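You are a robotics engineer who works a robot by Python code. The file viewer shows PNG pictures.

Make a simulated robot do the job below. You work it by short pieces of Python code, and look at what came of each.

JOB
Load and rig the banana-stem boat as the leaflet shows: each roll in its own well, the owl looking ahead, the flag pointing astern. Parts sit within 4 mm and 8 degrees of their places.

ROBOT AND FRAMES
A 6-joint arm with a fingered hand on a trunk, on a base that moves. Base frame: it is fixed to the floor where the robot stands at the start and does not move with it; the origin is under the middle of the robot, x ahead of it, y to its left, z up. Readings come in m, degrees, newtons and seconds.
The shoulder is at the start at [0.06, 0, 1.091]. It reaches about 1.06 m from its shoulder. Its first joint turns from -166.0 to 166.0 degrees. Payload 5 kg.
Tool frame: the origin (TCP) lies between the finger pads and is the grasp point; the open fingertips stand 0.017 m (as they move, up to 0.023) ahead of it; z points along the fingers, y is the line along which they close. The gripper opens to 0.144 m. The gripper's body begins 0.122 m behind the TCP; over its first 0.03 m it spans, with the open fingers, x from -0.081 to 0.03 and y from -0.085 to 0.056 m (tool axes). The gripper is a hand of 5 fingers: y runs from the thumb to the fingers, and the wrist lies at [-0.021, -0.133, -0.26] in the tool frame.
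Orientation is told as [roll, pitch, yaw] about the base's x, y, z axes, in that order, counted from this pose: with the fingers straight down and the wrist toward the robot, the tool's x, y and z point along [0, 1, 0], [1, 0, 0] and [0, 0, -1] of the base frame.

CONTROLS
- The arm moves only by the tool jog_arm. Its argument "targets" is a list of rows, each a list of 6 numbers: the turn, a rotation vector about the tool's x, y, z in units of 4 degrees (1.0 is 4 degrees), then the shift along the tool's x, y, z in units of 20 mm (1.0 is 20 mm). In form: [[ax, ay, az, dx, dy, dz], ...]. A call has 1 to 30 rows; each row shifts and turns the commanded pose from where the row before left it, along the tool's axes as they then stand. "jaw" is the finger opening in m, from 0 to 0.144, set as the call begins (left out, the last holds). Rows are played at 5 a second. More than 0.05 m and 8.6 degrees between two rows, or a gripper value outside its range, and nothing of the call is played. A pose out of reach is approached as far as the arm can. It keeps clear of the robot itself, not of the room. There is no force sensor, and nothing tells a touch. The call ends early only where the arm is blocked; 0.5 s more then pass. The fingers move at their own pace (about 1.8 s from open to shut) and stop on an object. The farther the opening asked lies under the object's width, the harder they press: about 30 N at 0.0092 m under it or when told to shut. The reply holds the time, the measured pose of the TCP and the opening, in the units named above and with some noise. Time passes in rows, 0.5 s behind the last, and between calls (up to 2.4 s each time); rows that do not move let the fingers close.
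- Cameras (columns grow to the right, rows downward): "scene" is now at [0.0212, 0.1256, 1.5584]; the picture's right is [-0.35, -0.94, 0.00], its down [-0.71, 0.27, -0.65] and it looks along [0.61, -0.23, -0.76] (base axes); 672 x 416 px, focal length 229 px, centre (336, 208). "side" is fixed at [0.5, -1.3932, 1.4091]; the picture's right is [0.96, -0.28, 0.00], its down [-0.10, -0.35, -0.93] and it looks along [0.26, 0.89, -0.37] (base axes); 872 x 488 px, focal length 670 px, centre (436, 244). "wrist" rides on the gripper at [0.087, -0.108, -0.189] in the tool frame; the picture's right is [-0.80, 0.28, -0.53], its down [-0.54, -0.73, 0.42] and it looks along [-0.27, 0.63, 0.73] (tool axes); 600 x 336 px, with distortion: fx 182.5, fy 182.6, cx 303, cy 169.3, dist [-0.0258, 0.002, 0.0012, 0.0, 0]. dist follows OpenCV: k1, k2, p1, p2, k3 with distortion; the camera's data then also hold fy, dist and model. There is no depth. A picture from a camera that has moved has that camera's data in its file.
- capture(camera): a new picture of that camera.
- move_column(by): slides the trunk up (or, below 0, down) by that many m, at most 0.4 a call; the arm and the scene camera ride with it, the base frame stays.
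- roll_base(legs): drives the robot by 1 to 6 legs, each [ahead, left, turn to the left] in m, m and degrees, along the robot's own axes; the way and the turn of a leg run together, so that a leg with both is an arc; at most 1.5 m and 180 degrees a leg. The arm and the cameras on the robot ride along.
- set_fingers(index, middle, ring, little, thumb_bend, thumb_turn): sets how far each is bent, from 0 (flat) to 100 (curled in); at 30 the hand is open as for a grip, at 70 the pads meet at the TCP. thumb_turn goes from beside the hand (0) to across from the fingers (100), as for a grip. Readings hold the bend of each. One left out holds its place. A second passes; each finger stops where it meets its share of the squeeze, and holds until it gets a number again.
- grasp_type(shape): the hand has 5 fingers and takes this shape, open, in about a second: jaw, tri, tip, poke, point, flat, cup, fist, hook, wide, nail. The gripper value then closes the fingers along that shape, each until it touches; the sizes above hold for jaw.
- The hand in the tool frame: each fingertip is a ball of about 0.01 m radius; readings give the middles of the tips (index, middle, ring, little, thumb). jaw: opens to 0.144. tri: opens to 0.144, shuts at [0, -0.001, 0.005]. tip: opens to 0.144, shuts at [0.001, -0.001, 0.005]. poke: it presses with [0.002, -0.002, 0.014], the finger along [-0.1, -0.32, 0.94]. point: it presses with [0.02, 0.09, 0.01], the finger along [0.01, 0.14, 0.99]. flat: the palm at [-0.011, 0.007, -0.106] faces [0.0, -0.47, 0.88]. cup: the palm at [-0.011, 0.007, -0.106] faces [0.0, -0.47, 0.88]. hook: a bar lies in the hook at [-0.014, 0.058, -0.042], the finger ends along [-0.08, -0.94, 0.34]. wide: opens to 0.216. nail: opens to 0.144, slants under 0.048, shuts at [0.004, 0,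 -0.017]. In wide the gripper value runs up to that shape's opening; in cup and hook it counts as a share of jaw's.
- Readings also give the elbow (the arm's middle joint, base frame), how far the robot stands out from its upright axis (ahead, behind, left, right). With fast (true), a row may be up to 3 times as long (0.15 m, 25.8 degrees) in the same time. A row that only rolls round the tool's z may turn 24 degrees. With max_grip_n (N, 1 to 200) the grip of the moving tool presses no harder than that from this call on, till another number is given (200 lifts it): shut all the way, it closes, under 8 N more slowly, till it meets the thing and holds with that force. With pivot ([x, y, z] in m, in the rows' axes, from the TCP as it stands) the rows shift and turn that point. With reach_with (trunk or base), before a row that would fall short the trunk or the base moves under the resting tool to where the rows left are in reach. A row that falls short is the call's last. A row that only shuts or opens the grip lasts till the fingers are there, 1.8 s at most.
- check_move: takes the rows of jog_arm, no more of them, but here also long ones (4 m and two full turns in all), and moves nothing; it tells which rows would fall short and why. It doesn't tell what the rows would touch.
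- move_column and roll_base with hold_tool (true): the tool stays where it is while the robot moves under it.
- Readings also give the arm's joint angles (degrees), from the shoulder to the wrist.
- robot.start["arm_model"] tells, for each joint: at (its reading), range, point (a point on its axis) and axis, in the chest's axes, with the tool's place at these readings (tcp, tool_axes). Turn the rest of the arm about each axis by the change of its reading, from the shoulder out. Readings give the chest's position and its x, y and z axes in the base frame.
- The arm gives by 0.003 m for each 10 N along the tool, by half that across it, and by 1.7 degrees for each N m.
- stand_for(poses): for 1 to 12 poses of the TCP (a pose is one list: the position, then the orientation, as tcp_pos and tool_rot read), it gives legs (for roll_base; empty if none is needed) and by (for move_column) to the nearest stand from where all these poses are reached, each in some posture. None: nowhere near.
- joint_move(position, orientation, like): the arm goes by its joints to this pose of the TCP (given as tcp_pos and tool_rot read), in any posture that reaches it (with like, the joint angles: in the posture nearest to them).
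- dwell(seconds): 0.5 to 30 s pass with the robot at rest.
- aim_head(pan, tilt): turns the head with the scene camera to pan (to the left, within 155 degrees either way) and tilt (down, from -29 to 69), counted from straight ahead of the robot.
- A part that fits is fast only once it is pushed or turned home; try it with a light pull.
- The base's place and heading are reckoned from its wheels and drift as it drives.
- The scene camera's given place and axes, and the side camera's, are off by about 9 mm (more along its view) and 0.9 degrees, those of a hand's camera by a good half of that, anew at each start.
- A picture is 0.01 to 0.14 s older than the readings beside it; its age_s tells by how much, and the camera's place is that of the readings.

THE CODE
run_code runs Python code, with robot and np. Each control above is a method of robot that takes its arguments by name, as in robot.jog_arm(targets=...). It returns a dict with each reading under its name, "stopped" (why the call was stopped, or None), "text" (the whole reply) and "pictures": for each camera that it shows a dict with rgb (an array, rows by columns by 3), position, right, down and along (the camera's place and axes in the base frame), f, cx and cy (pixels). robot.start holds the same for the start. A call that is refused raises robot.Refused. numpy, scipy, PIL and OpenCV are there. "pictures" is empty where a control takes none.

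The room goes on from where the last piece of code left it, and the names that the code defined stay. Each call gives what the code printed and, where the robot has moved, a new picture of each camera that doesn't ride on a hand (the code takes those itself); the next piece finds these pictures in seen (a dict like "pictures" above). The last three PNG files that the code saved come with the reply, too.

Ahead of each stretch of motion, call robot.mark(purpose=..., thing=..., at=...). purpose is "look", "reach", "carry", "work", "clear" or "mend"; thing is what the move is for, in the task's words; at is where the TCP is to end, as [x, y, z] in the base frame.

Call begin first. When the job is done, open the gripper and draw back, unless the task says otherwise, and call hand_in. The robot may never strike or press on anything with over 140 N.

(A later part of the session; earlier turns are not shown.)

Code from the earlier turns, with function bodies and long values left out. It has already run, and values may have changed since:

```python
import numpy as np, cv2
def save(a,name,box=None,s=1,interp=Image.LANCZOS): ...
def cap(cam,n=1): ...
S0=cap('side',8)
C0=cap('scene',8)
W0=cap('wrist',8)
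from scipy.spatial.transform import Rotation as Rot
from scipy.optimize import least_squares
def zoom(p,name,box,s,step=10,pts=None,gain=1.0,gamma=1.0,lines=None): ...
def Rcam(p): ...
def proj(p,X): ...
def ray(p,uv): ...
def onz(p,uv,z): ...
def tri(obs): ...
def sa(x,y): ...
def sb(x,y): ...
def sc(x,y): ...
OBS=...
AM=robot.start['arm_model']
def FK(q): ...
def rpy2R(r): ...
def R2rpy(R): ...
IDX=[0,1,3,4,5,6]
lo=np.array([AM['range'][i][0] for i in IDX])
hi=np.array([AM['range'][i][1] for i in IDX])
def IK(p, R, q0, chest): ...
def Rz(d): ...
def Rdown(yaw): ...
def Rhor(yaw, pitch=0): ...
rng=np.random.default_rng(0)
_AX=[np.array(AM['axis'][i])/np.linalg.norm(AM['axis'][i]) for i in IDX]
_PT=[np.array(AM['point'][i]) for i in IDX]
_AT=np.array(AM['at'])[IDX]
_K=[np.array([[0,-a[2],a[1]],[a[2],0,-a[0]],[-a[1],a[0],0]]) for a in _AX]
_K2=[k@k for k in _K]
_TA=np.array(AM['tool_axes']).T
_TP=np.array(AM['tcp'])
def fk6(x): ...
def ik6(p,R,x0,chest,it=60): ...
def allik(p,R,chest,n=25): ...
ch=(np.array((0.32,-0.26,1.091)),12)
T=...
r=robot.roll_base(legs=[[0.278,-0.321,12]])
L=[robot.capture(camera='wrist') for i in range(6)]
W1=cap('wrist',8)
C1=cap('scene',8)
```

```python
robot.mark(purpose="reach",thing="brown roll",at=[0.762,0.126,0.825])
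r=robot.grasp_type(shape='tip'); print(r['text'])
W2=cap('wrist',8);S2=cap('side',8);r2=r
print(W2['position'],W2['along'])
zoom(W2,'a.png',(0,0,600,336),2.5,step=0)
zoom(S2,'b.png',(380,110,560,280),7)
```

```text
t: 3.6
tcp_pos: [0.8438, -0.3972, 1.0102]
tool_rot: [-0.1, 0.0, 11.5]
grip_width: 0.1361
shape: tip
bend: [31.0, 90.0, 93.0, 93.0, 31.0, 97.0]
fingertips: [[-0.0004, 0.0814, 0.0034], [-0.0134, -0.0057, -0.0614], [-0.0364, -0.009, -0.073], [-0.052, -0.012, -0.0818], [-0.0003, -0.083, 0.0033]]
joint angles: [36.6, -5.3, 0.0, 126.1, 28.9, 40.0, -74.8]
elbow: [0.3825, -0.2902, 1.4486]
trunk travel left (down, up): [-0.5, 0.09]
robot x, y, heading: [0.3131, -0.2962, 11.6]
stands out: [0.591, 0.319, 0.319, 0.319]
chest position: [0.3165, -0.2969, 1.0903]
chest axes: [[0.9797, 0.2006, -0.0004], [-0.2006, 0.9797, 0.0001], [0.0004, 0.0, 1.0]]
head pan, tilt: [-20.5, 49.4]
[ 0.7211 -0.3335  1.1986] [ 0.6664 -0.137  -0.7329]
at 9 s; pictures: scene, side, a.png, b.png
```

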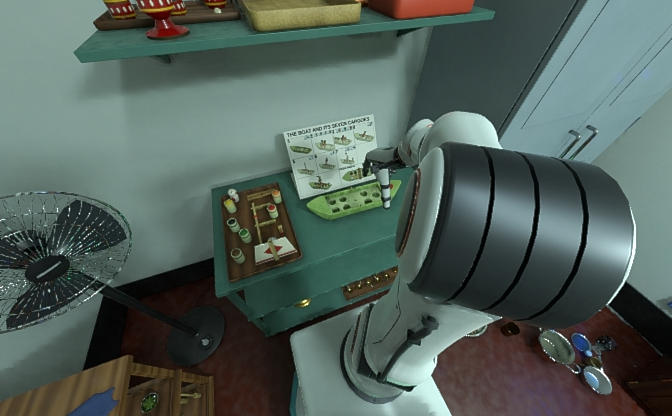

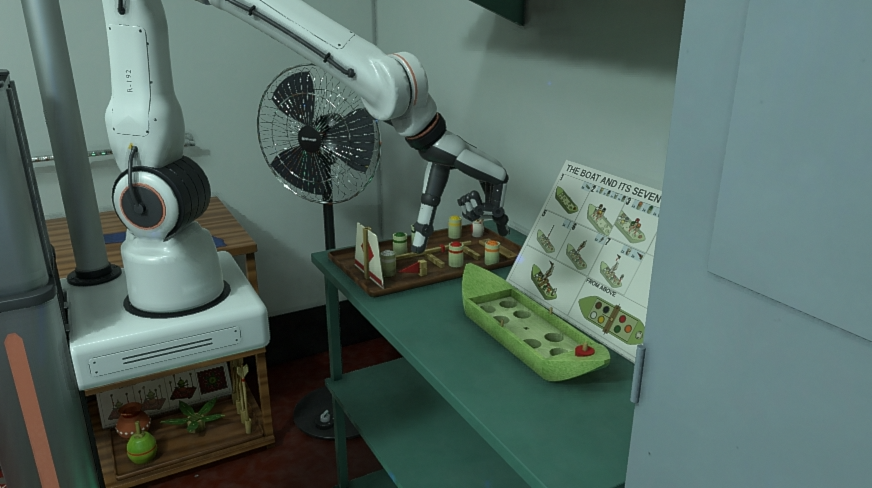

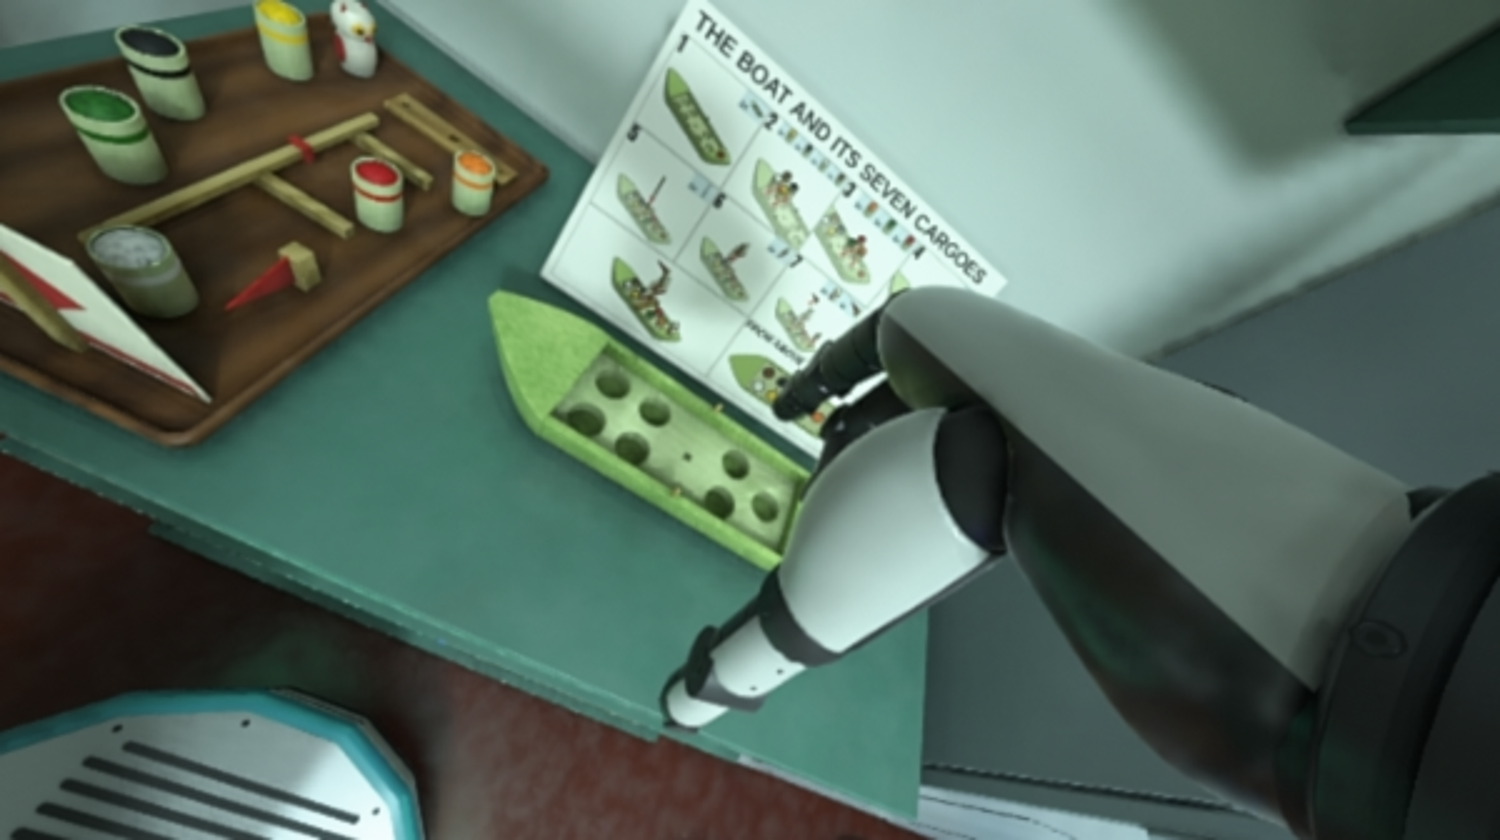

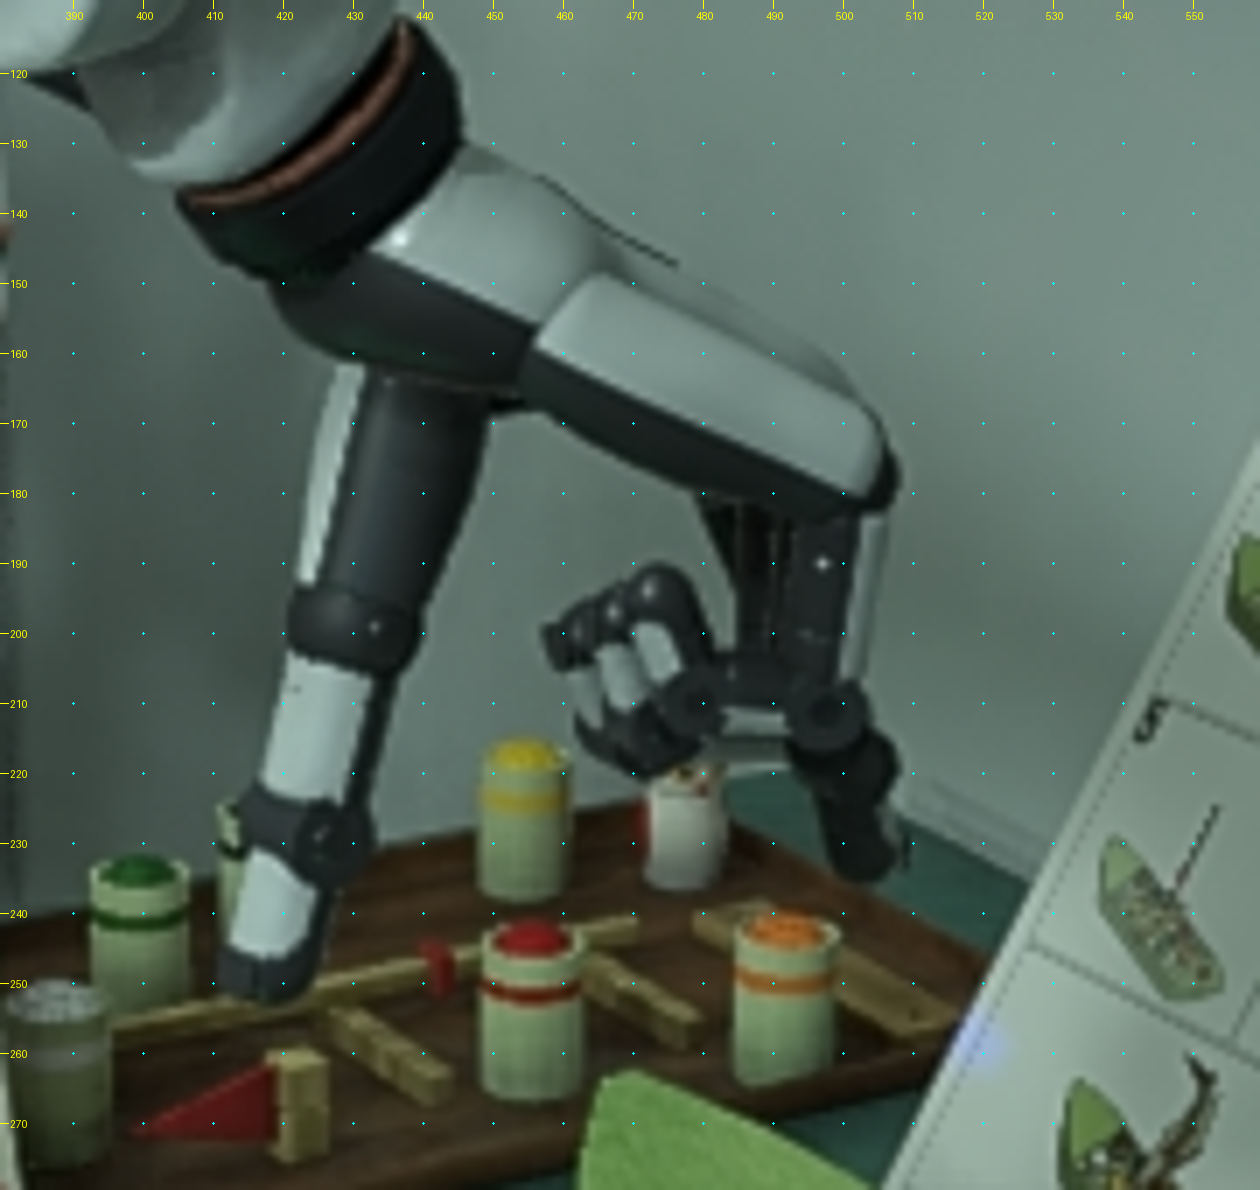

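```python
def w1a(x,y): return (x/6.5-0.5,y/6.5-0.5)
def w1b(x,y): return (185+x/9-0.5,105+y/9-0.5)
def c1(x,y): return (205+x/7-0.5,105+y/7-0.5)
VIEWS={'S':(S0,'side',0),'C':(C0,'scene',0),'W':(W0,'wrist',0),'W1':(W1,'wrist',1),'C1':(C1,'scene',1)}
def add(view,d):
    for k,uv in d.items(): OBS.setdefault(k,{})[view]=uv
add('W1',dict(yellow=w1a(730,30),black=w1a(393,112),green=w1a(262,275),red=w1a(981,447),orange=w1a(1235,427),white=w1a(335,647),collar=w1a(787,386),mast_far=w1a(974,310),
 sail_tr=w1a(192,682),sail_br=w1a(549,1047),flag_top=w1a(773,654),leaf_bl=w1a(1406,715),thwart_mid=w1a(1182,360),thwart_h1=w1a(1058,274),flag_tip=w1a(587,805),
 w_brown=w1b(542,438),w_black=w1b(694,537),w_red=w1b(985,727),w_orange=w1b(1091,880),masthole=w1b(811,700),stern=w1b(112,116),pin_far=w1b(929,514),pin_near=w1b(776,820),
 hold_sp=w1b(527,288),hold_ss=w1b(313,550),hold_bp=w1b(1241,773),hold_bs=w1b(1150,1057),leaf_tl=(277.5,-1.5)))
del OBS['leaf_tl']['W1']
add('C1',dict(yellow=c1(167,680),black=c1(186,817),green=c1(269,889),brown=c1(219,1033),red=c1(467,715),orange=c1(494,613),collar=c1(353,779),mast_far=c1(335,688),sail_top=c1(456,957),sail_tl=c1(347,988),sail_tr=c1(564,921),sail_bl=c1(354,1121),sail_br=c1(648,1024),
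 flag_top=c1(526,851),table_fl=c1(47,588),leaf_tl=c1(549,191),leaf_bl=c1(668,661),w_brown=c1(892,679),w_black=c1(966,660),w_red=c1(1111,620),w_orange=c1(1196,628),masthole=c1(1052,666),stern=c1(712,702),bow=c1(1373,532),thwart_mid=c1(398,624),owl_head=c1(191,612)))
add('S',dict(white=sa(513,405),flag_tip=sa(583,539),pin_far=sb(810,460),pin_near=sb(416,556),hold_sp=sb(490,311),hold_ss=sb(145,390)))
CAL=np.zeros(21) # wrist 6, side 6, scene 6, stand0 3
def corr(p,kind,stand=1,cal=None):
    cal=CAL if cal is None else cal
    c={'wrist':cal[0:6],'side':cal[6:12],'scene':cal[12:18]}[kind]
    R=Rcam(p);pos=p['position']+R@c[3:];R=R@cv2.Rodrigues(c[:3].copy())[0]
    if stand==0 or kind=='side':
        Q=Rz(np.degrees(cal[20]));o=np.array([0.3131,-0.2962,0]);pos=Q@(pos-o)+o+np.array([cal[18],cal[19],0]);R=Q@R
    q=dict(p);q['position']=pos;q['right'],q['down'],q['along']=R.T
    return q
PRI=np.r_[[np.radians(.35)]*3,[.003]*3,[np.radians(.6)]*3,[.005,.005,.008],[np.radians(.6)]*3,[.005,.005,.008],.006,.006,np.radians(.6)]
def BA(verbose=True):
    global CAL,PTS
    names=[k for k,o in OBS.items() if len(o)>=2]
    V={k:corr(*v) for k,v in VIEWS.items()}
    X0=np.array([tri([(V[c],uv) for c,uv in OBS[k].items()])[0] for k in names])
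    idx={v:[i for i,k in enumerate(names) if v in OBS[k]] for v in VIEWS}
    uv={v:np.array([OBS[names[i]][v] for i in idx[v]]) for v in VIEWS}
    def f(x):
        cal=x[:21];X=x[21:].reshape(-1,3);res=[cal/PRI]
        for v,(p,kind,st) in VIEWS.items():
            if idx[v]: res.append(((proj(corr(p,kind,st,cal),X[idx[v]])-uv[v])/0.3).ravel())
        return np.concatenate(res)
    s=least_squares(f,np.r_[CAL,X0.ravel()],loss='soft_l1',x_scale=0.001)
    CAL=s.x[:21];PTS=dict(zip(names,s.x[21:].reshape(-1,3)))
    cov=np.linalg.inv(s.jac.T@s.jac);sd=np.sqrt(np.diag(cov))
    if verbose:
        print('cal',(CAL*1000).round(1));print('sd ',(sd[:21]*1000).round(1))
        V={k:corr(*v) for k,v in VIEWS.items()}
        for i,k in enumerate(names): print(k,PTS[k],(sd[21+3*i:24+3*i]*1000).round(1),{c:np.abs(proj(V[c],PTS[k])[0]-uv_).max().round(1).item() for c,uv_ in OBS[k].items()})
BA()
```

```text
cal [ -4.3   0.3   1.4  -1.7  -0.4   0.7   0.1  -0.9   2.9  -0.1   1.    0.7 -10.8   1.2  -5.6   3.7  -4.4 -12.3   2.1  -2.9  -3.9]
sd  [3.7 3.  3.6 3.2 2.7 2.9 3.7 3.7 3.8 4.3 4.2 7.2 2.7 4.3 3.7 4.1 3.7 5.2 2.6 2.2 1.8]
yellow [1.0226 0.1858 0.8297] [4.4 5.6 5. ] {'S': 0.3, 'C': 0.1, 'W': 0.3, 'W1': 0.3, 'C1': 0.6}
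black [0.9132 0.1571 0.8303] [4.  5.3 4.8] {'S': 0.3, 'C': 0.2, 'W': 0.1, 'W1': 0.0, 'C1': 0.3}
green [0.8527 0.1047 0.8304] [3.8 5.  4.6] {'S': 0.5, 'C': 0.2, 'W': 0.2, 'W1': 0.1, 'C1': 0.3}
brown [0.7639 0.121  0.8341] [4.2 5.  5.1] {'C': 0.5, 'W': 0.2, 'C1': 0.5}
red [0.9638 0.0004 0.8319] [3.8 4.6 4.5] {'S': 0.1, 'C': 0.1, 'W': 0.1, 'W1': 0.1, 'C1': 0.1}
orange [ 1.0496 -0.0151  0.8301] [4.  4.6 4.6] {'S': 0.1, 'C': 0.2, 'W': 0.1, 'W1': 0.4, 'C1': 0.2}
collar [0.9534 0.0748 0.7953] [3.9 5.  4.8] {'S': 0.4, 'C': 0.3, 'W': 0.4, 'W1': 0.2, 'C1': 0.3}
mast_far [1.0334 0.0927 0.795 ] [4.2 5.2 4.9] {'S': 0.1, 'C': 0.2, 'W': 0.6, 'W1': 0.4, 'C1': 0.1}
sail_top [ 0.7486 -0.0158  0.9004] [3.5 4.3 4.1] {'S': 0.3, 'C': 0.2, 'W': 0.5, 'C1': 0.2}
sail_tl [0.7396 0.0355 0.8965] [3.6 4.5 4.2] {'S': 0.1, 'C': 0.4, 'W': 0.2, 'C1': 0.4}
sail_tr [ 0.7623 -0.0661  0.8987] [3.3 4.  3.9] {'S': 0.2, 'C': 0.2, 'W': 0.2, 'W1': 0.1, 'C1': 0.2}
sail_bl [0.7302 0.0611 0.7833] [3.8 4.8 4.8] {'S': 0.1, 'C': 0.4, 'W': 0.5, 'C1': 0.3}
sail_br [ 0.766  -0.0931  0.7835] [3.4 4.1 4.3] {'S': 0.8, 'C': 0.2, 'W': 0.1, 'W1': 0.2, 'C1': 0.2}
flag_top [ 0.8727 -0.0315  0.8124] [3.5 4.4 4.4] {'S': 0.1, 'C': 0.1, 'W': 0.2, 'W1': 0.1, 'C1': 0.2}
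table_fl [1.1833 0.308  0.7674] [5.4 6.7 5.8] {'S': 0.0, 'C': 0.0, 'W': 0.1, 'C1': 0.1}
leaf_tl [ 1.191  -0.0869  1.0387] [4.2 4.6 4.1] {'S': 0.1, 'C': 0.3, 'W': 0.6, 'C1': 0.4}
leaf_bl [ 1.0442 -0.1176  0.7745] [4.2 4.4 5. ] {'C': 0.4, 'W': 0.2, 'W1': 0.1, 'C1': 0.1}
w_brown [ 0.9894 -0.2618  0.7945] [3.4 3.9 4.2] {'S': 0.2, 'C': 0.2, 'W1': 0.3, 'C1': 0.1}
w_black [ 0.9984 -0.3115  0.795 ] [3.4 3.8 4.1] {'S': 0.1, 'C': 0.1, 'W1': 0.2, 'C1': 0.1}
w_red [ 1.0174 -0.4139  0.7956] [3.3 3.7 4. ] {'S': 0.0, 'C': 0.0, 'W1': 0.0, 'C1': 0.1}
masthole [ 0.983  -0.3672  0.7953] [3.3 3.7 4. ] {'S': 0.1, 'C': 0.1, 'W1': 0.1, 'C1': 0.3}
disc [ 1.0154 -0.5294  0.8334] [3.4 4.  4. ] {'S': 0.1, 'C': 0.3}
stern [ 0.9437 -0.1479  0.8441] [3.5 4.  4.2] {'S': 0.5, 'C': 0.3, 'W1': 0.7, 'C1': 0.2}
bow [ 1.0245 -0.5856  0.8457] [3.3 3.8 3.8] {'S': 0.0, 'C': 0.1, 'C1': 0.1}
thwart_mid [1.0945 0.0581 0.7864] [4.5 5.1 5.1] {'C': 0.2, 'W': 0.2, 'W1': 0.1, 'C1': 0.2}
owl_head [1.0838 0.1787 0.8261] [4.6 5.7 5.1] {'S': 0.2, 'C': 0.3, 'W': 0.1, 'C1': 0.1}
white [ 0.796  -0.0086  0.8328] [3.5 4.6 4.5] {'W1': 0.1, 'S': 1.0}
flag_tip [ 0.8126 -0.0449  0.7984] [3.5 4.4 4.5] {'W1': 0.1, 'S': 0.2}
w_orange [ 0.9979 -0.4664  0.8009] [ 9.1  5.4 11.9] {'W1': 0.1, 'C1': 0.2}
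pin_far [ 1.0381 -0.3566  0.8263] [3.4 3.8 4. ] {'W1': 0.1, 'S': 0.1}
pin_near [ 0.9283 -0.3773  0.8277] [3.1 3.6 3.9] {'W1': 0.0, 'S': 0.0}
hold_sp [ 1.0091 -0.2304  0.8131] [3.6 4.1 4.3] {'W1': 0.3, 'S': 0.2}
hold_ss [ 0.9074 -0.2499  0.8138] [3.3 3.8 4.1] {'W1': 0.2, 'S': 0.2}
at 9 s; pictures: none, as the robot has not moved
```

```python
from scipy.spatial.transform import Slerp
LAST=r2
def pose(r=None):
    r=LAST if r is None else r
    return np.array(r['tcp_pos'],float),rpy2R(r['tool_rot'])
def chest(r=None):
    r=LAST if r is None else r
    a=r['chest axes'][0]; return (np.array(r['chest position']),np.degrees(np.arctan2(a[1],a[0])))
def path(wps,start=None,vmax=0.04,wmax=7.0,blend=0.03,v0=0.4,vend=None):
    """wps: list of (pos,R). Rounded corners, eased ends. returns list of (pos,R)"""
    p0,Ra=pose() if start is None else start
    Pp=[p0]+[np.array(w[0],float) for w in wps];Rs=[Ra]+[w[1] for w in wps]
    seg=[max(np.linalg.norm(Pp[i+1]-Pp[i])/vmax,np.degrees(Rot.from_matrix(Rs[i].T@Rs[i+1]).magnitude())/wmax,1e-6) for i in range(len(wps))]
    T=np.r_[0,np.cumsum(seg)];N=600;t=np.linspace(0,T[-1],N)
    X=np.stack([np.interp(t,T,[p[k] for p in Pp]) for k in range(3)],1)
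    for i in range(1,len(wps)):
        d0=np.linalg.norm(Pp[i]-Pp[i-1]);d1=np.linalg.norm(Pp[i+1]-Pp[i])
        if min(d0,d1)<1e-5: continue
        f0=min(blend/d0,0.5);f1=min(blend/d1,0.5)
        ta=T[i]-f0*seg[i-1];tb=T[i]+f1*seg[i];A=Pp[i]+f0*(Pp[i-1]-Pp[i]);B=Pp[i]+f1*(Pp[i+1]-Pp[i])
        m=(t>=ta)&(t<=tb);s=np.interp(t[m],[ta,T[i],tb],[0,.5,1])[:,None];X[m]=(1-s)**2*A+2*s*(1-s)*Pp[i]+s*s*B
    sl=Slerp(T,Rot.from_matrix(Rs))
    ve=v0 if vend is None else vend
    sp=np.minimum(1,np.minimum(np.sqrt(v0**2+0.6*t),np.sqrt(ve**2+0.4*(T[-1]-t))))
    tau=np.r_[0,np.cumsum(np.diff(t)/sp[1:])];n=max(1,int(np.ceil(tau[-1]-0.05)))
    ts=np.clip(np.interp(np.linspace(0,tau[-1],n+1)[1:],tau,t),0,T[-1])
    return [(np.array([np.interp(s,t,X[:,k]) for k in range(3)]),sl(s).as_matrix()) for s in ts]
def torows(pp,start=None):
    p,R=pose() if start is None else start;rows=[]
    for q,Q in pp:
        rows.append(np.r_[np.degrees(Rot.from_matrix(R.T@Q).as_rotvec())/4,R.T@(q-p)/0.02].round(5).tolist());p,R=q,Q
    return rows
def simq(pp,x=None,show=True):
    x=np.array(LAST['joint angles'])[IDX] if x is None else x;out=[]
    for p,R in pp:
        x,e,s,pt=ik6(p,R,x,chest());out.append(np.r_[x,e,s*100])
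    out=np.array(out)
    if show: print('rows',len(pp),'q end',out[-1,:6].round(0),'min',out[:,:6].min(0).round(0),'max',out[:,:6].max(0).round(0),'err',out[:,6].max().round(1),'sv',out[:,7].min().round(1),'step',np.abs(np.diff(out[:,:6],axis=0)).max().round(1) if len(out)>1 else 0)
    return out
LOG=[]
def play(rows,**kw):
    global LAST
    r=robot.jog_arm(targets=rows,**kw);LAST=r;LOG.append(r)
    print('t',r['t'],'tcp',r['tcp_pos'],'rot',r['tool_rot'],'w',r['grip_width'],'stopped',r['stopped'],'q',r['joint angles'],'chest z',r['chest position'][2])
    return r
def go(wps,jaw=None,grip=None,**kw):
    pp=path(wps,**kw);rows=torows(pp);assert len(rows)<=30,len(rows)
    k={}
    if jaw is not None:k['jaw']=jaw
    if grip is not None:k['max_grip_n']=grip
    return play(rows,**k)
br=PTS['brown']
for yaw in (70,90):
    wps=[((0.79,0.06,0.97),Rdown(yaw-5)),((br[0],br[1],0.90),Rdown(yaw))]
    pp=path(wps);simq(pp)
print(robot.check_move(targets=torows(pp))['text'])
```

```text
rows 16 q end [-25.  16. 119.  50.  27. -89.] min [-25.  -9. 119.  29.  27. -89.] max [ 34.  16. 132.  50.  40. -75.] err 0.0 sv 5.2 step 5.0
rows 16 q end [ -22.   21.  111.   42.   45. -109.] min [ -22.   -7.  111.   29.   41. -109.] max [ 35.  21. 130.  42.  51. -77.] err 0.0 sv 7.6 step 4.7
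every row is in reach
fingertips at the last pose, as now bent (base frame): [[0.764, 0.202, 0.898], [0.776, 0.115, 0.967], [0.799, 0.111, 0.979], [0.816, 0.109, 0.989], [0.764, 0.038, 0.898]]
at 11 s; pictures: scene, side
```

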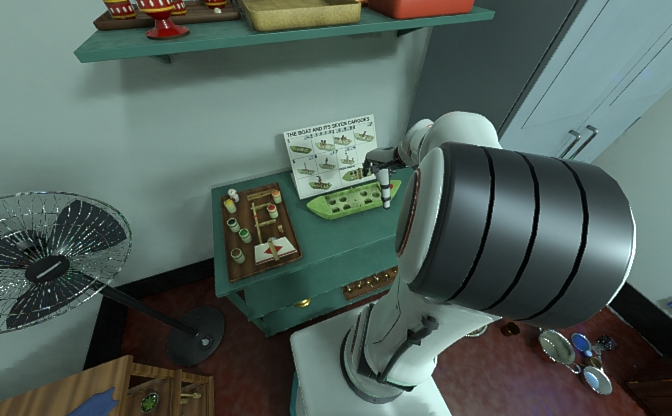

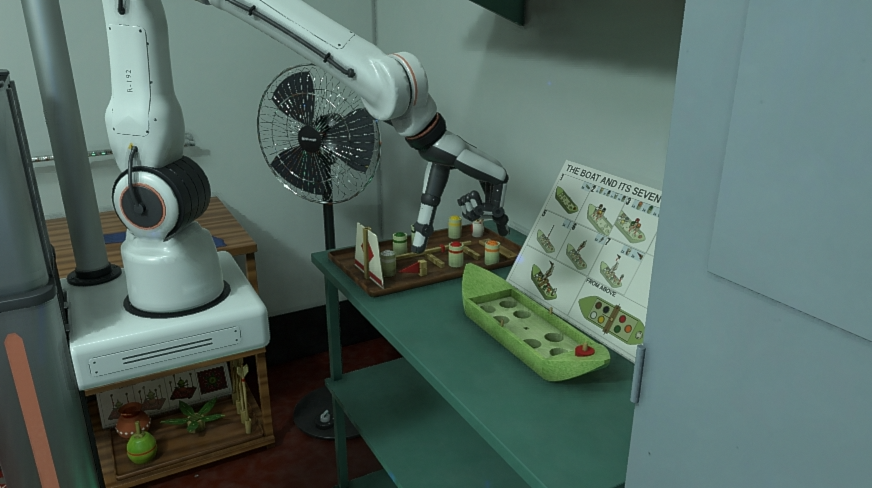

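```python
robot.mark(purpose="reach",thing="brown roll",at=[0.764,0.121,0.822])
r=go([((0.785,0.085,0.97),Rdown(85)),((br[0],br[1],0.885),Rdown(90))],jaw=0.056)
print(r['fingertips'])
W3=cap('wrist',6);S3=cap('side',6);r3=r
zoom(W3,'a.png',(0,0,600,336),2.5,step=20)
zoom(S3,'b.png',(300,110,480,300),6)
```

```text
t 15.7 tcp [0.7649, 0.1231, 0.886] rot [0.2, 0.1, 90.2] w 0.0553 stopped None q [-21.9, 22.3, 0.0, 111.5, 43.9, 43.8, -110.6] chest z 1.0902
[[0.0004, 0.0382, 0.0071], [-0.0115, -0.0064, -0.067], [-0.0353, -0.0097, -0.0794], [-0.0516, -0.0122, -0.0885], [0.0009, -0.039, 0.0036]]
at 16 s; pictures: scene, side, a.png, b.png
```

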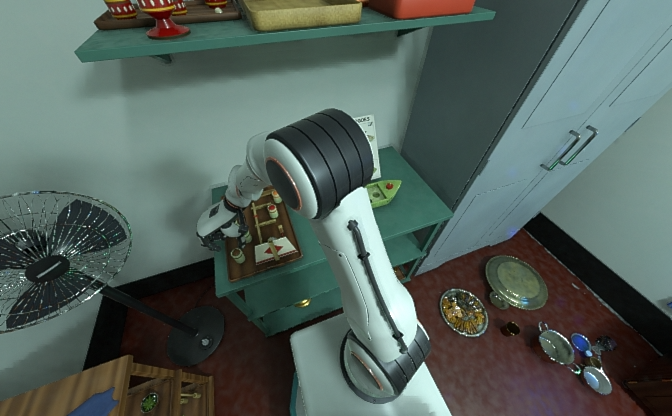

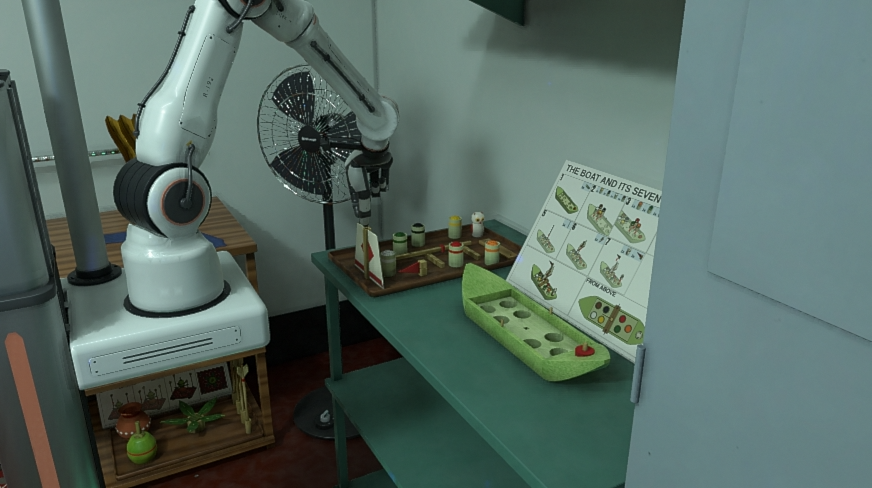

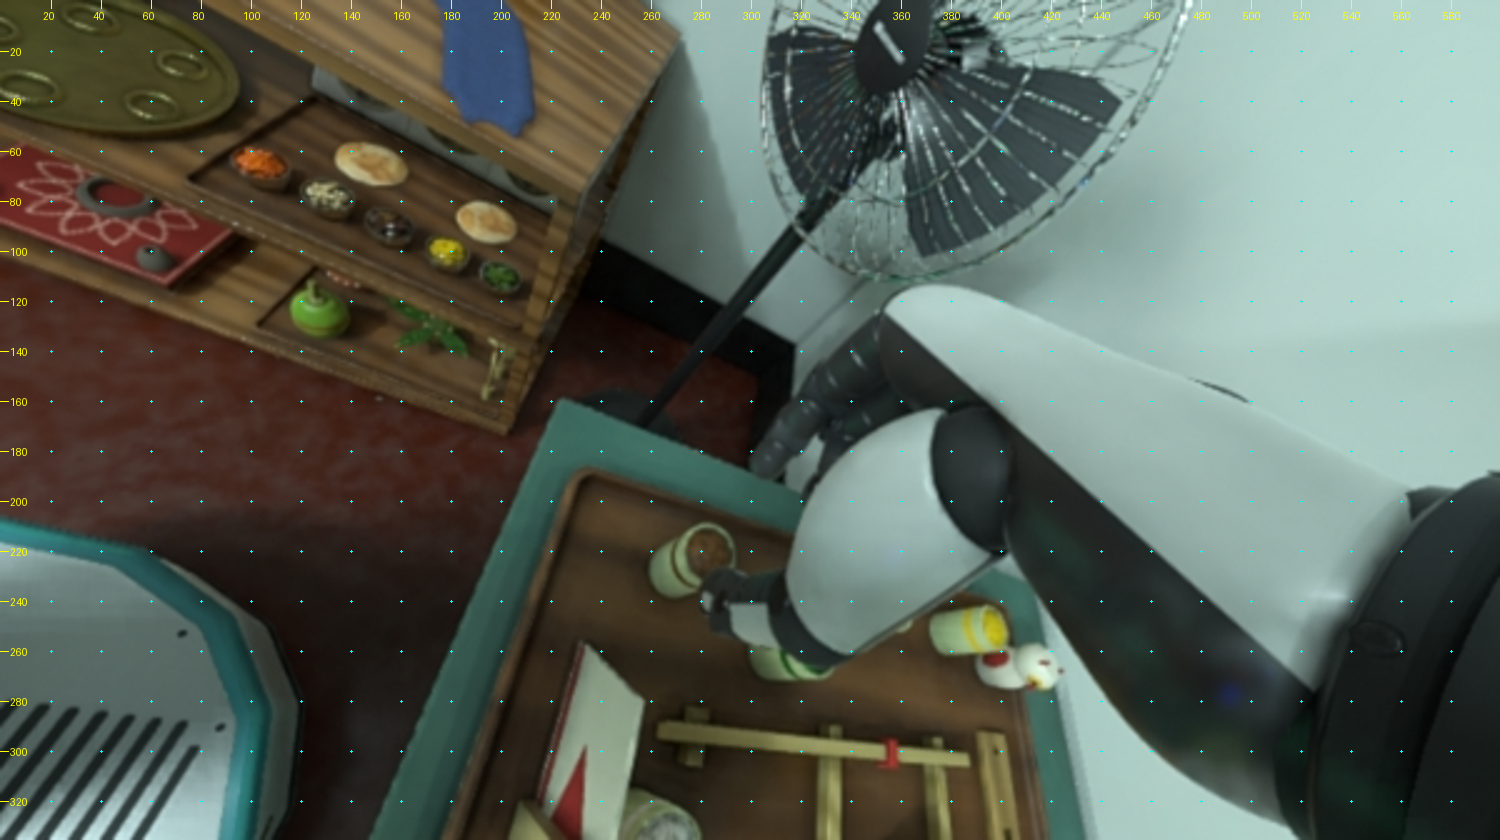

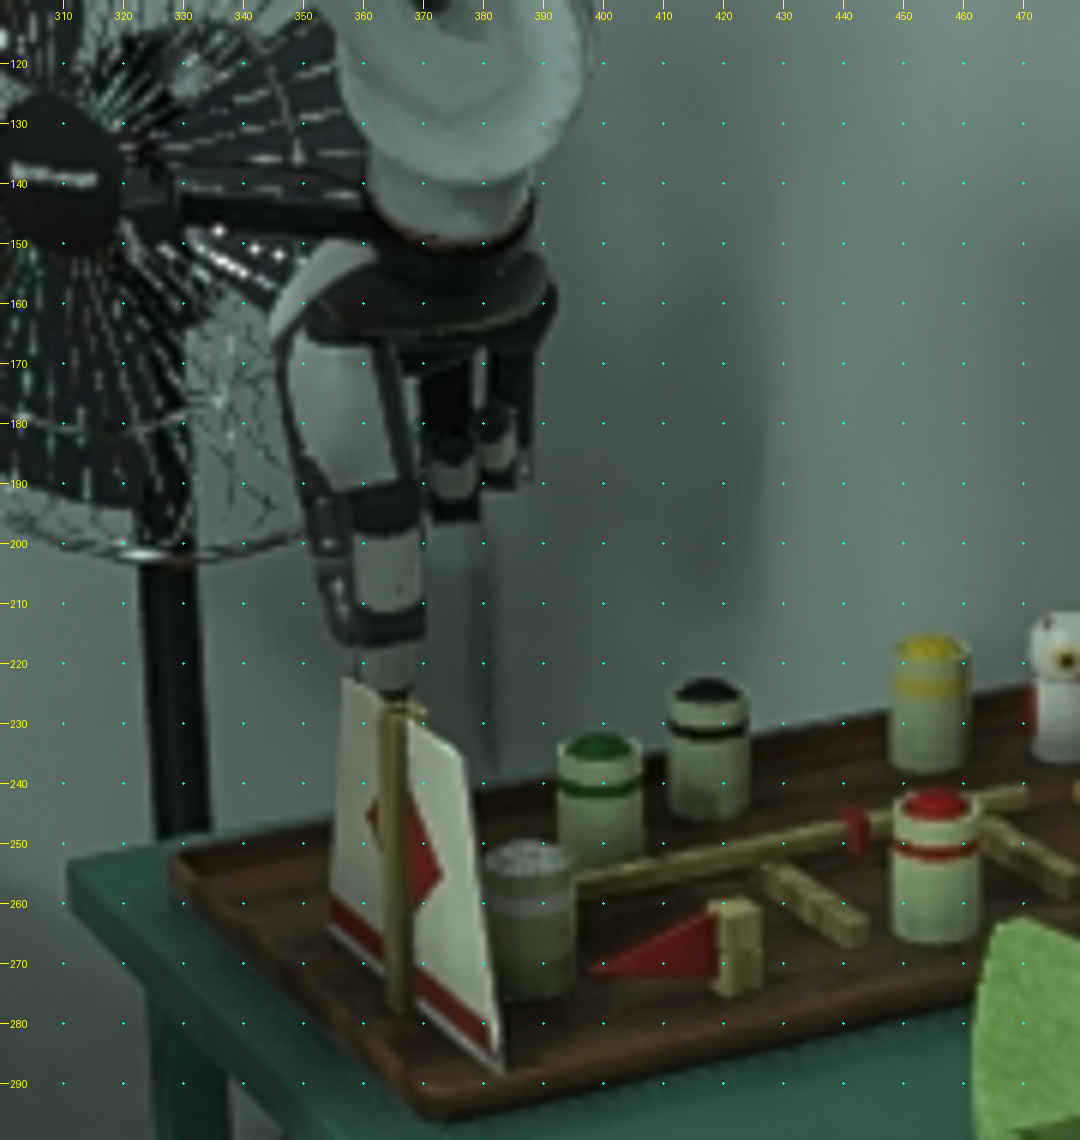

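```python
print(W3['position'],W3['along'])
zoom(W3,'a.png',(210,150,330,275),10,gain=1.2)
zoom(W3,'b.png',(200,225,440,336),6.5,gain=1.2)
```

```text
[0.6764 0.0132 1.0751] [ 0.2647  0.6241 -0.7352]
at 16 s; pictures: a.png, b.png
```

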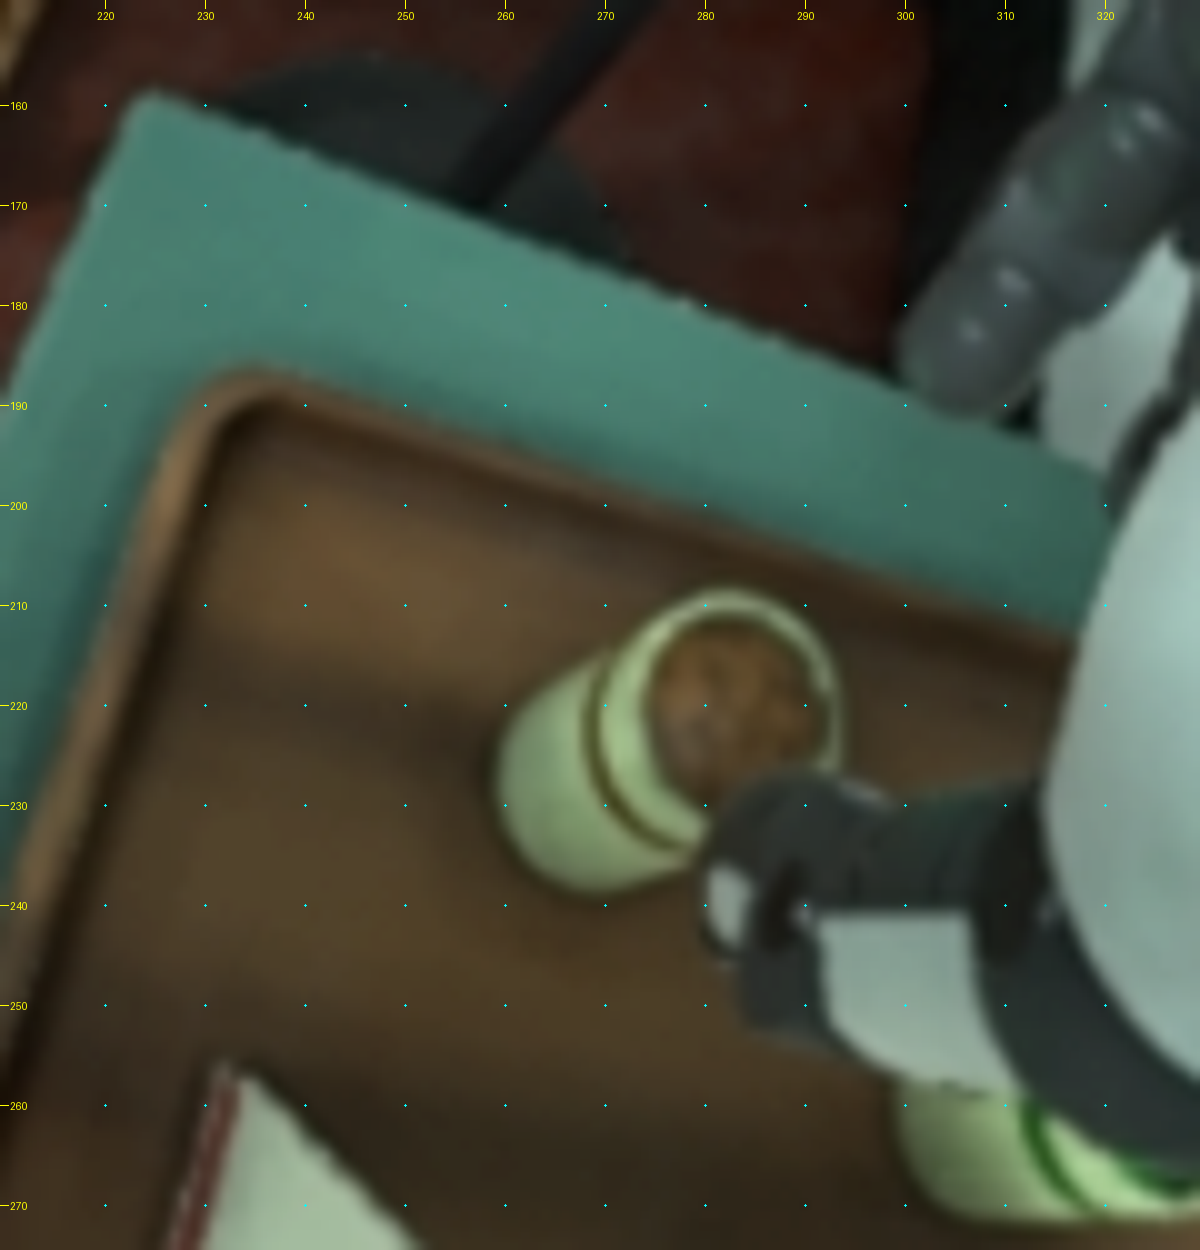

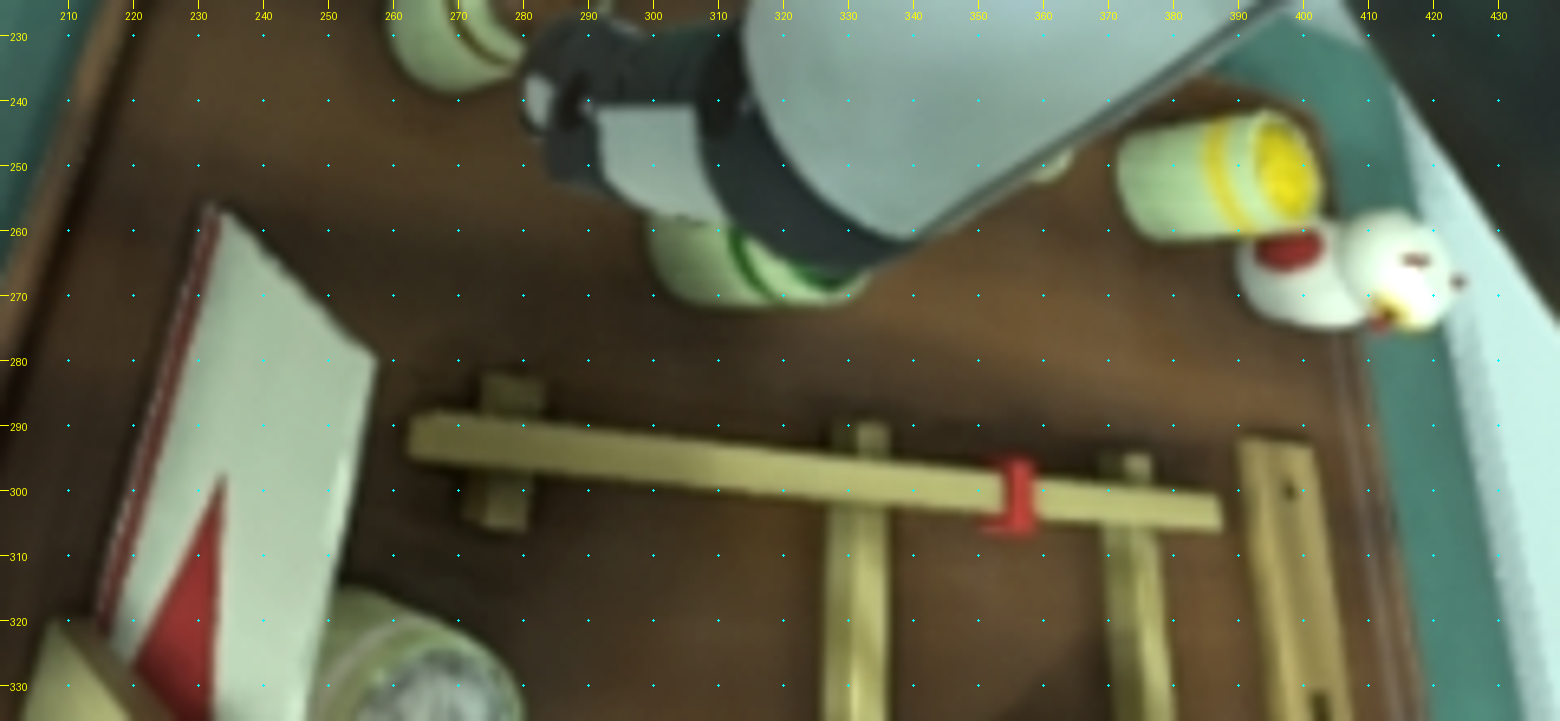

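```python
from scipy.ndimage import map_coordinates, gaussian_filter
VIEWS['W3']=(W3,'wrist',1)
def w3b(x,y): return (200+x/6.5-0.5,225+y/6.5-0.5)
add('W3',dict(brown=(282.7,220.3),yellow=w3b(1286,171),sail_bl=(231.8,255.3),sail_tl=w3b(378,358),collar=w3b(1013,497),mast_far=w3b(1215,513),thwart_h1=w3b(1291,490),owl_head=w3b(1396,272),table_nl=(223.8,157.8)))
add('W',dict(table_nl=(116.3,90.7)));add('S',dict(table_nl=(310.5,253.3)))
OBS['white'].pop('S')
BA()
def V(name): return corr(*VIEWS[name])
def edge_search(p,uv,n,rng_=2.0,sign=0,chan=None):
    """uv Nx2, n Nx2 outward normals. returns offsets and strengths of the colour edge"""
    img=p['rgb'].astype(np.float32);t=np.arange(-rng_-.5,rng_+.51,0.125)
    tg=np.stack([-n[:,1],n[:,0]],1);prof=0
    for k in (-.5,0,.5):
        P_=uv[:,None,:]+t[None,:,None]*n[:,None,:]+k*tg[:,None,:]
        x=P_[...,0].astype(np.float32);y=P_[...,1].astype(np.float32)
        prof=prof+cv2.remap(img,x,y,cv2.INTER_CUBIC,borderMode=cv2.BORDER_REPLICATE)/3
    d=(prof[:,8:]-prof[:,:-8]);tt=t[4:-4]
    if chan is not None: g=d@np.array(chan,float)
    elif sign: g=sign*d.mean(2)
    else: g=np.linalg.norm(d,axis=2)/np.sqrt(3)
    i=g.argmax(1);off=np.zeros(len(uv));st=g.max(1)
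    for j in range(len(uv)):
        if i[j]in(0,len(tt)-1): st[j]=0;continue
        w=np.clip(g[j]-0.7*g[j,i[j]],0,None);a=i[j];b=i[j]
        while a>0 and w[a-1]>0:a-=1
        while b<len(tt)-1 and w[b+1]>0:b+=1
        off[j]=(w[a:b+1]*tt[a:b+1]).sum()/max(w[a:b+1].sum(),1e-9)
    H,Wd=img.shape[:2];st[(uv[:,0]<2)|(uv[:,0]>Wd-3)|(uv[:,1]<2)|(uv[:,1]>H-3)]=0
    return off,st
def cyl_outline(p,c0,axis,r,h,n=14,parts='bst'):
    """outline samples of a cylinder from c0 (bottom centre): 3D points and 3D tangents"""
    axis=axis/np.linalg.norm(axis);d=p['position']-c0;d=d-axis*(d@axis);D=np.linalg.norm(d);e1=d/D;e2=np.cross(axis,e1);a0=np.arccos(min(r/D,1))
    X=[];T=[]
    if 'b' in parts:
        for a in np.linspace(-a0,a0,n): X.append(c0+r*(np.cos(a)*e1+np.sin(a)*e2));T.append(-np.sin(a)*e1+np.cos(a)*e2)
    if 's' in parts:
        for s in np.linspace(0.1,0.9,n//2):
            X.append(c0+axis*h*s+r*(np.cos(a0)*e1+np.sin(a0)*e2));T.append(axis)
            X.append(c0+axis*h*s+r*(np.cos(a0)*e1-np.sin(a0)*e2));T.append(-axis)
    if 't' in parts:
        for a in np.linspace(a0,2*np.pi-a0,n): X.append(c0+axis*h+r*(np.cos(a)*e1+np.sin(a)*e2));T.append(np.sin(a)*e1-np.cos(a)*e2 if False else -np.sin(a)*e1+np.cos(a)*e2)
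    return np.array(X),np.array(T)
def img_normals(p,X,T):
    uv=proj(p,X);t=proj(p,X+1e-4*T)-uv;t/=np.linalg.norm(t,axis=1)[:,None]
    return uv,np.stack([-t[:,1],t[:,0]],1)
EZ=np.array([0,0,1.])
pts=[];v=V('W3')
for k in ('brown','yellow','green'):
    X,T=cyl_outline(v,np.r_[PTS[k][:2],0.779],EZ,0.0165,0.05);uv,n=img_normals(v,X,T);pts+=list(uv)+list(uv+n*.6)
pts+=list(proj(v,pose(r3)[0]+np.array(r3['fingertips'])[[0,4]]@pose(r3)[1].T))
zoom(v,'a.png',(240,165,420,285),8,pts=pts,step=0)
```

```text
cal [-2.8 -0.9  2.5  1.5  2.   0.4  3.3 -5.2  2.9  0.   2.  13.3 -9.7  1.5 -4.6  7.4 -5.6 -4.4  6.7 -4.5 -6.4]
sd  [2.5 2.3 2.9 2.3 1.5 2.3 1.9 3.6 3.3 4.4 4.  9.6 2.5 3.2 3.1 2.5 3.  3.7 1.9 2.3 1.5]
yellow [1.0174 0.1745 0.8375] [4.1 2.8 3.4] {'S': 0.2, 'C': 0.1, 'W': 0.4, 'W1': 0.3, 'C1': 0.5, 'W3': 0.1}
black [0.9101 0.1469 0.8378] [3.3 2.5 3.4] {'S': 0.3, 'C': 0.1, 'W': 0.1, 'W1': 0.1, 'C1': 0.3}
green [0.8506 0.0954 0.8376] [2.9 2.1 3.4] {'S': 0.5, 'C': 0.1, 'W': 0.3, 'W1': 0.1, 'C1': 0.3}
brown [0.7624 0.1111 0.8417] [2.6 2.2 4. ] {'C': 0.5, 'W': 0.4, 'C1': 0.5, 'W3': 0.1}
red [ 0.9602 -0.0074  0.8388] [3.3 2.  3.4] {'S': 0.1, 'C': 0.1, 'W': 0.1, 'W1': 0.1, 'C1': 0.1}
orange [ 1.0446 -0.0228  0.8371] [3.8 2.2 3.4] {'S': 0.1, 'C': 0.2, 'W': 0.1, 'W1': 0.4, 'C1': 0.2}
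collar [0.9495 0.0651 0.8041] [3.4 2.1 3.4] {'S': 0.7, 'C': 0.2, 'W': 0.3, 'W1': 0.3, 'C1': 0.3, 'W3': 0.2}
mast_far [1.0286 0.0833 0.8034] [3.9 2.3 3.5] {'S': 0.1, 'C': 0.1, 'W': 0.5, 'W1': 0.6, 'C1': 0.2, 'W3': 0.3}
sail_top [ 0.7482 -0.0229  0.906 ] [2.  1.4 3.2] {'S': 0.2, 'C': 0.1, 'W': 0.4, 'C1': 0.2}
sail_tl [0.7393 0.0286 0.902 ] [2.1 1.5 3.2] {'S': 0.1, 'C': 0.5, 'W': 0.5, 'C1': 0.3, 'W3': 0.2}
sail_tr [ 0.7616 -0.0727  0.9041] [1.9 1.3 3.2] {'S': 0.3, 'C': 0.2, 'W': 0.2, 'W1': 0.1, 'C1': 0.2}
sail_bl [0.7301 0.0529 0.7909] [2.  1.6 3.5] {'S': 0.3, 'C': 0.4, 'W': 0.4, 'C1': 0.2, 'W3': 0.1}
sail_br [ 0.7654 -0.0992  0.7906] [2.  1.2 3.5] {'S': 0.8, 'C': 0.2, 'W': 0.1, 'W1': 0.1, 'C1': 0.2}
flag_top [ 0.8704 -0.0386  0.8193] [2.7 1.6 3.4] {'S': 0.1, 'C': 0.1, 'W': 0.2, 'W1': 0.1, 'C1': 0.2}
table_fl [1.1753 0.2945 0.7769] [5.5 4.  3.8] {'S': 0.1, 'C': 0.0, 'W': 0.1, 'C1': 0.1}
leaf_tl [ 1.1843 -0.0942  1.0424] [4.6 2.9 3.1] {'S': 0.1, 'C': 0.2, 'W': 0.6, 'C1': 0.6}
leaf_bl [ 1.0393 -0.1236  0.7822] [4.  2.1 4. ] {'C': 0.5, 'W': 0.1, 'W1': 0.1, 'C1': 0.1}
w_brown [ 0.9859 -0.2657  0.801 ] [3.1 2.1 3.5] {'S': 0.2, 'C': 0.4, 'W1': 0.3, 'C1': 0.1}
w_black [ 0.9948 -0.3148  0.8013] [3.1 2.2 3.5] {'S': 0.1, 'C': 0.2, 'W1': 0.2, 'C1': 0.1}
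w_red [ 1.0136 -0.4159  0.8017] [3.1 2.6 3.5] {'S': 0.1, 'C': 0.2, 'W1': 0.0, 'C1': 0.2}
masthole [ 0.9796 -0.3698  0.8015] [2.9 2.3 3.5] {'S': 0.1, 'C': 0.1, 'W1': 0.1, 'C1': 0.3}
disc [ 1.0113 -0.5308  0.8392] [3.3 3.5 3.6] {'S': 0.1, 'C': 0.4}
stern [ 0.9405 -0.1535  0.8503] [3.1 1.9 3.4] {'S': 0.6, 'C': 0.3, 'W1': 0.6, 'C1': 0.2}
bow [ 1.0206 -0.5857  0.8507] [3.2 3.5 3.5] {'S': 0.0, 'C': 0.1, 'C1': 0.1}
thwart_mid [1.0884 0.0492 0.7947] [4.4 2.6 3.7] {'C': 0.1, 'W': 0.2, 'W1': 0.1, 'C1': 0.2}
owl_head [1.0776 0.1672 0.8339] [4.5 2.9 3.4] {'S': 0.1, 'C': 0.3, 'W': 0.3, 'C1': 0.1, 'W3': 0.3}
thwart_h1 [1.0777 0.1022 0.7938] [4.3 2.5 3.5] {'W1': 0.0, 'W3': 0.0}
flag_tip [ 0.8111 -0.052   0.8057] [2.3 1.8 3.6] {'W1': 0.1, 'S': 0.2}
w_orange [ 0.9938 -0.4673  0.8077] [ 8.8  4.7 11.6] {'W1': 0.1, 'C1': 0.2}
pin_far [ 1.0341 -0.3593  0.832 ] [3.3 2.6 3.4] {'W1': 0.1, 'S': 0.1}
pin_near [ 0.9257 -0.3798  0.8332] [2.6 2.2 3.4] {'W1': 0.0, 'S': 0.0}
hold_sp [ 1.0053 -0.2347  0.8193] [3.3 2.3 3.5] {'W1': 0.3, 'S': 0.2}
hold_ss [ 0.905 -0.254  0.82 ] [2.6 1.8 3.4] {'W1': 0.2, 'S': 0.2}
table_nl [0.6431 0.1811 0.7798] [1.9 2.4 3.8] {'W3': 1.0, 'W': 0.2, 'S': 0.2}
at 16 s; pictures: a.png
```

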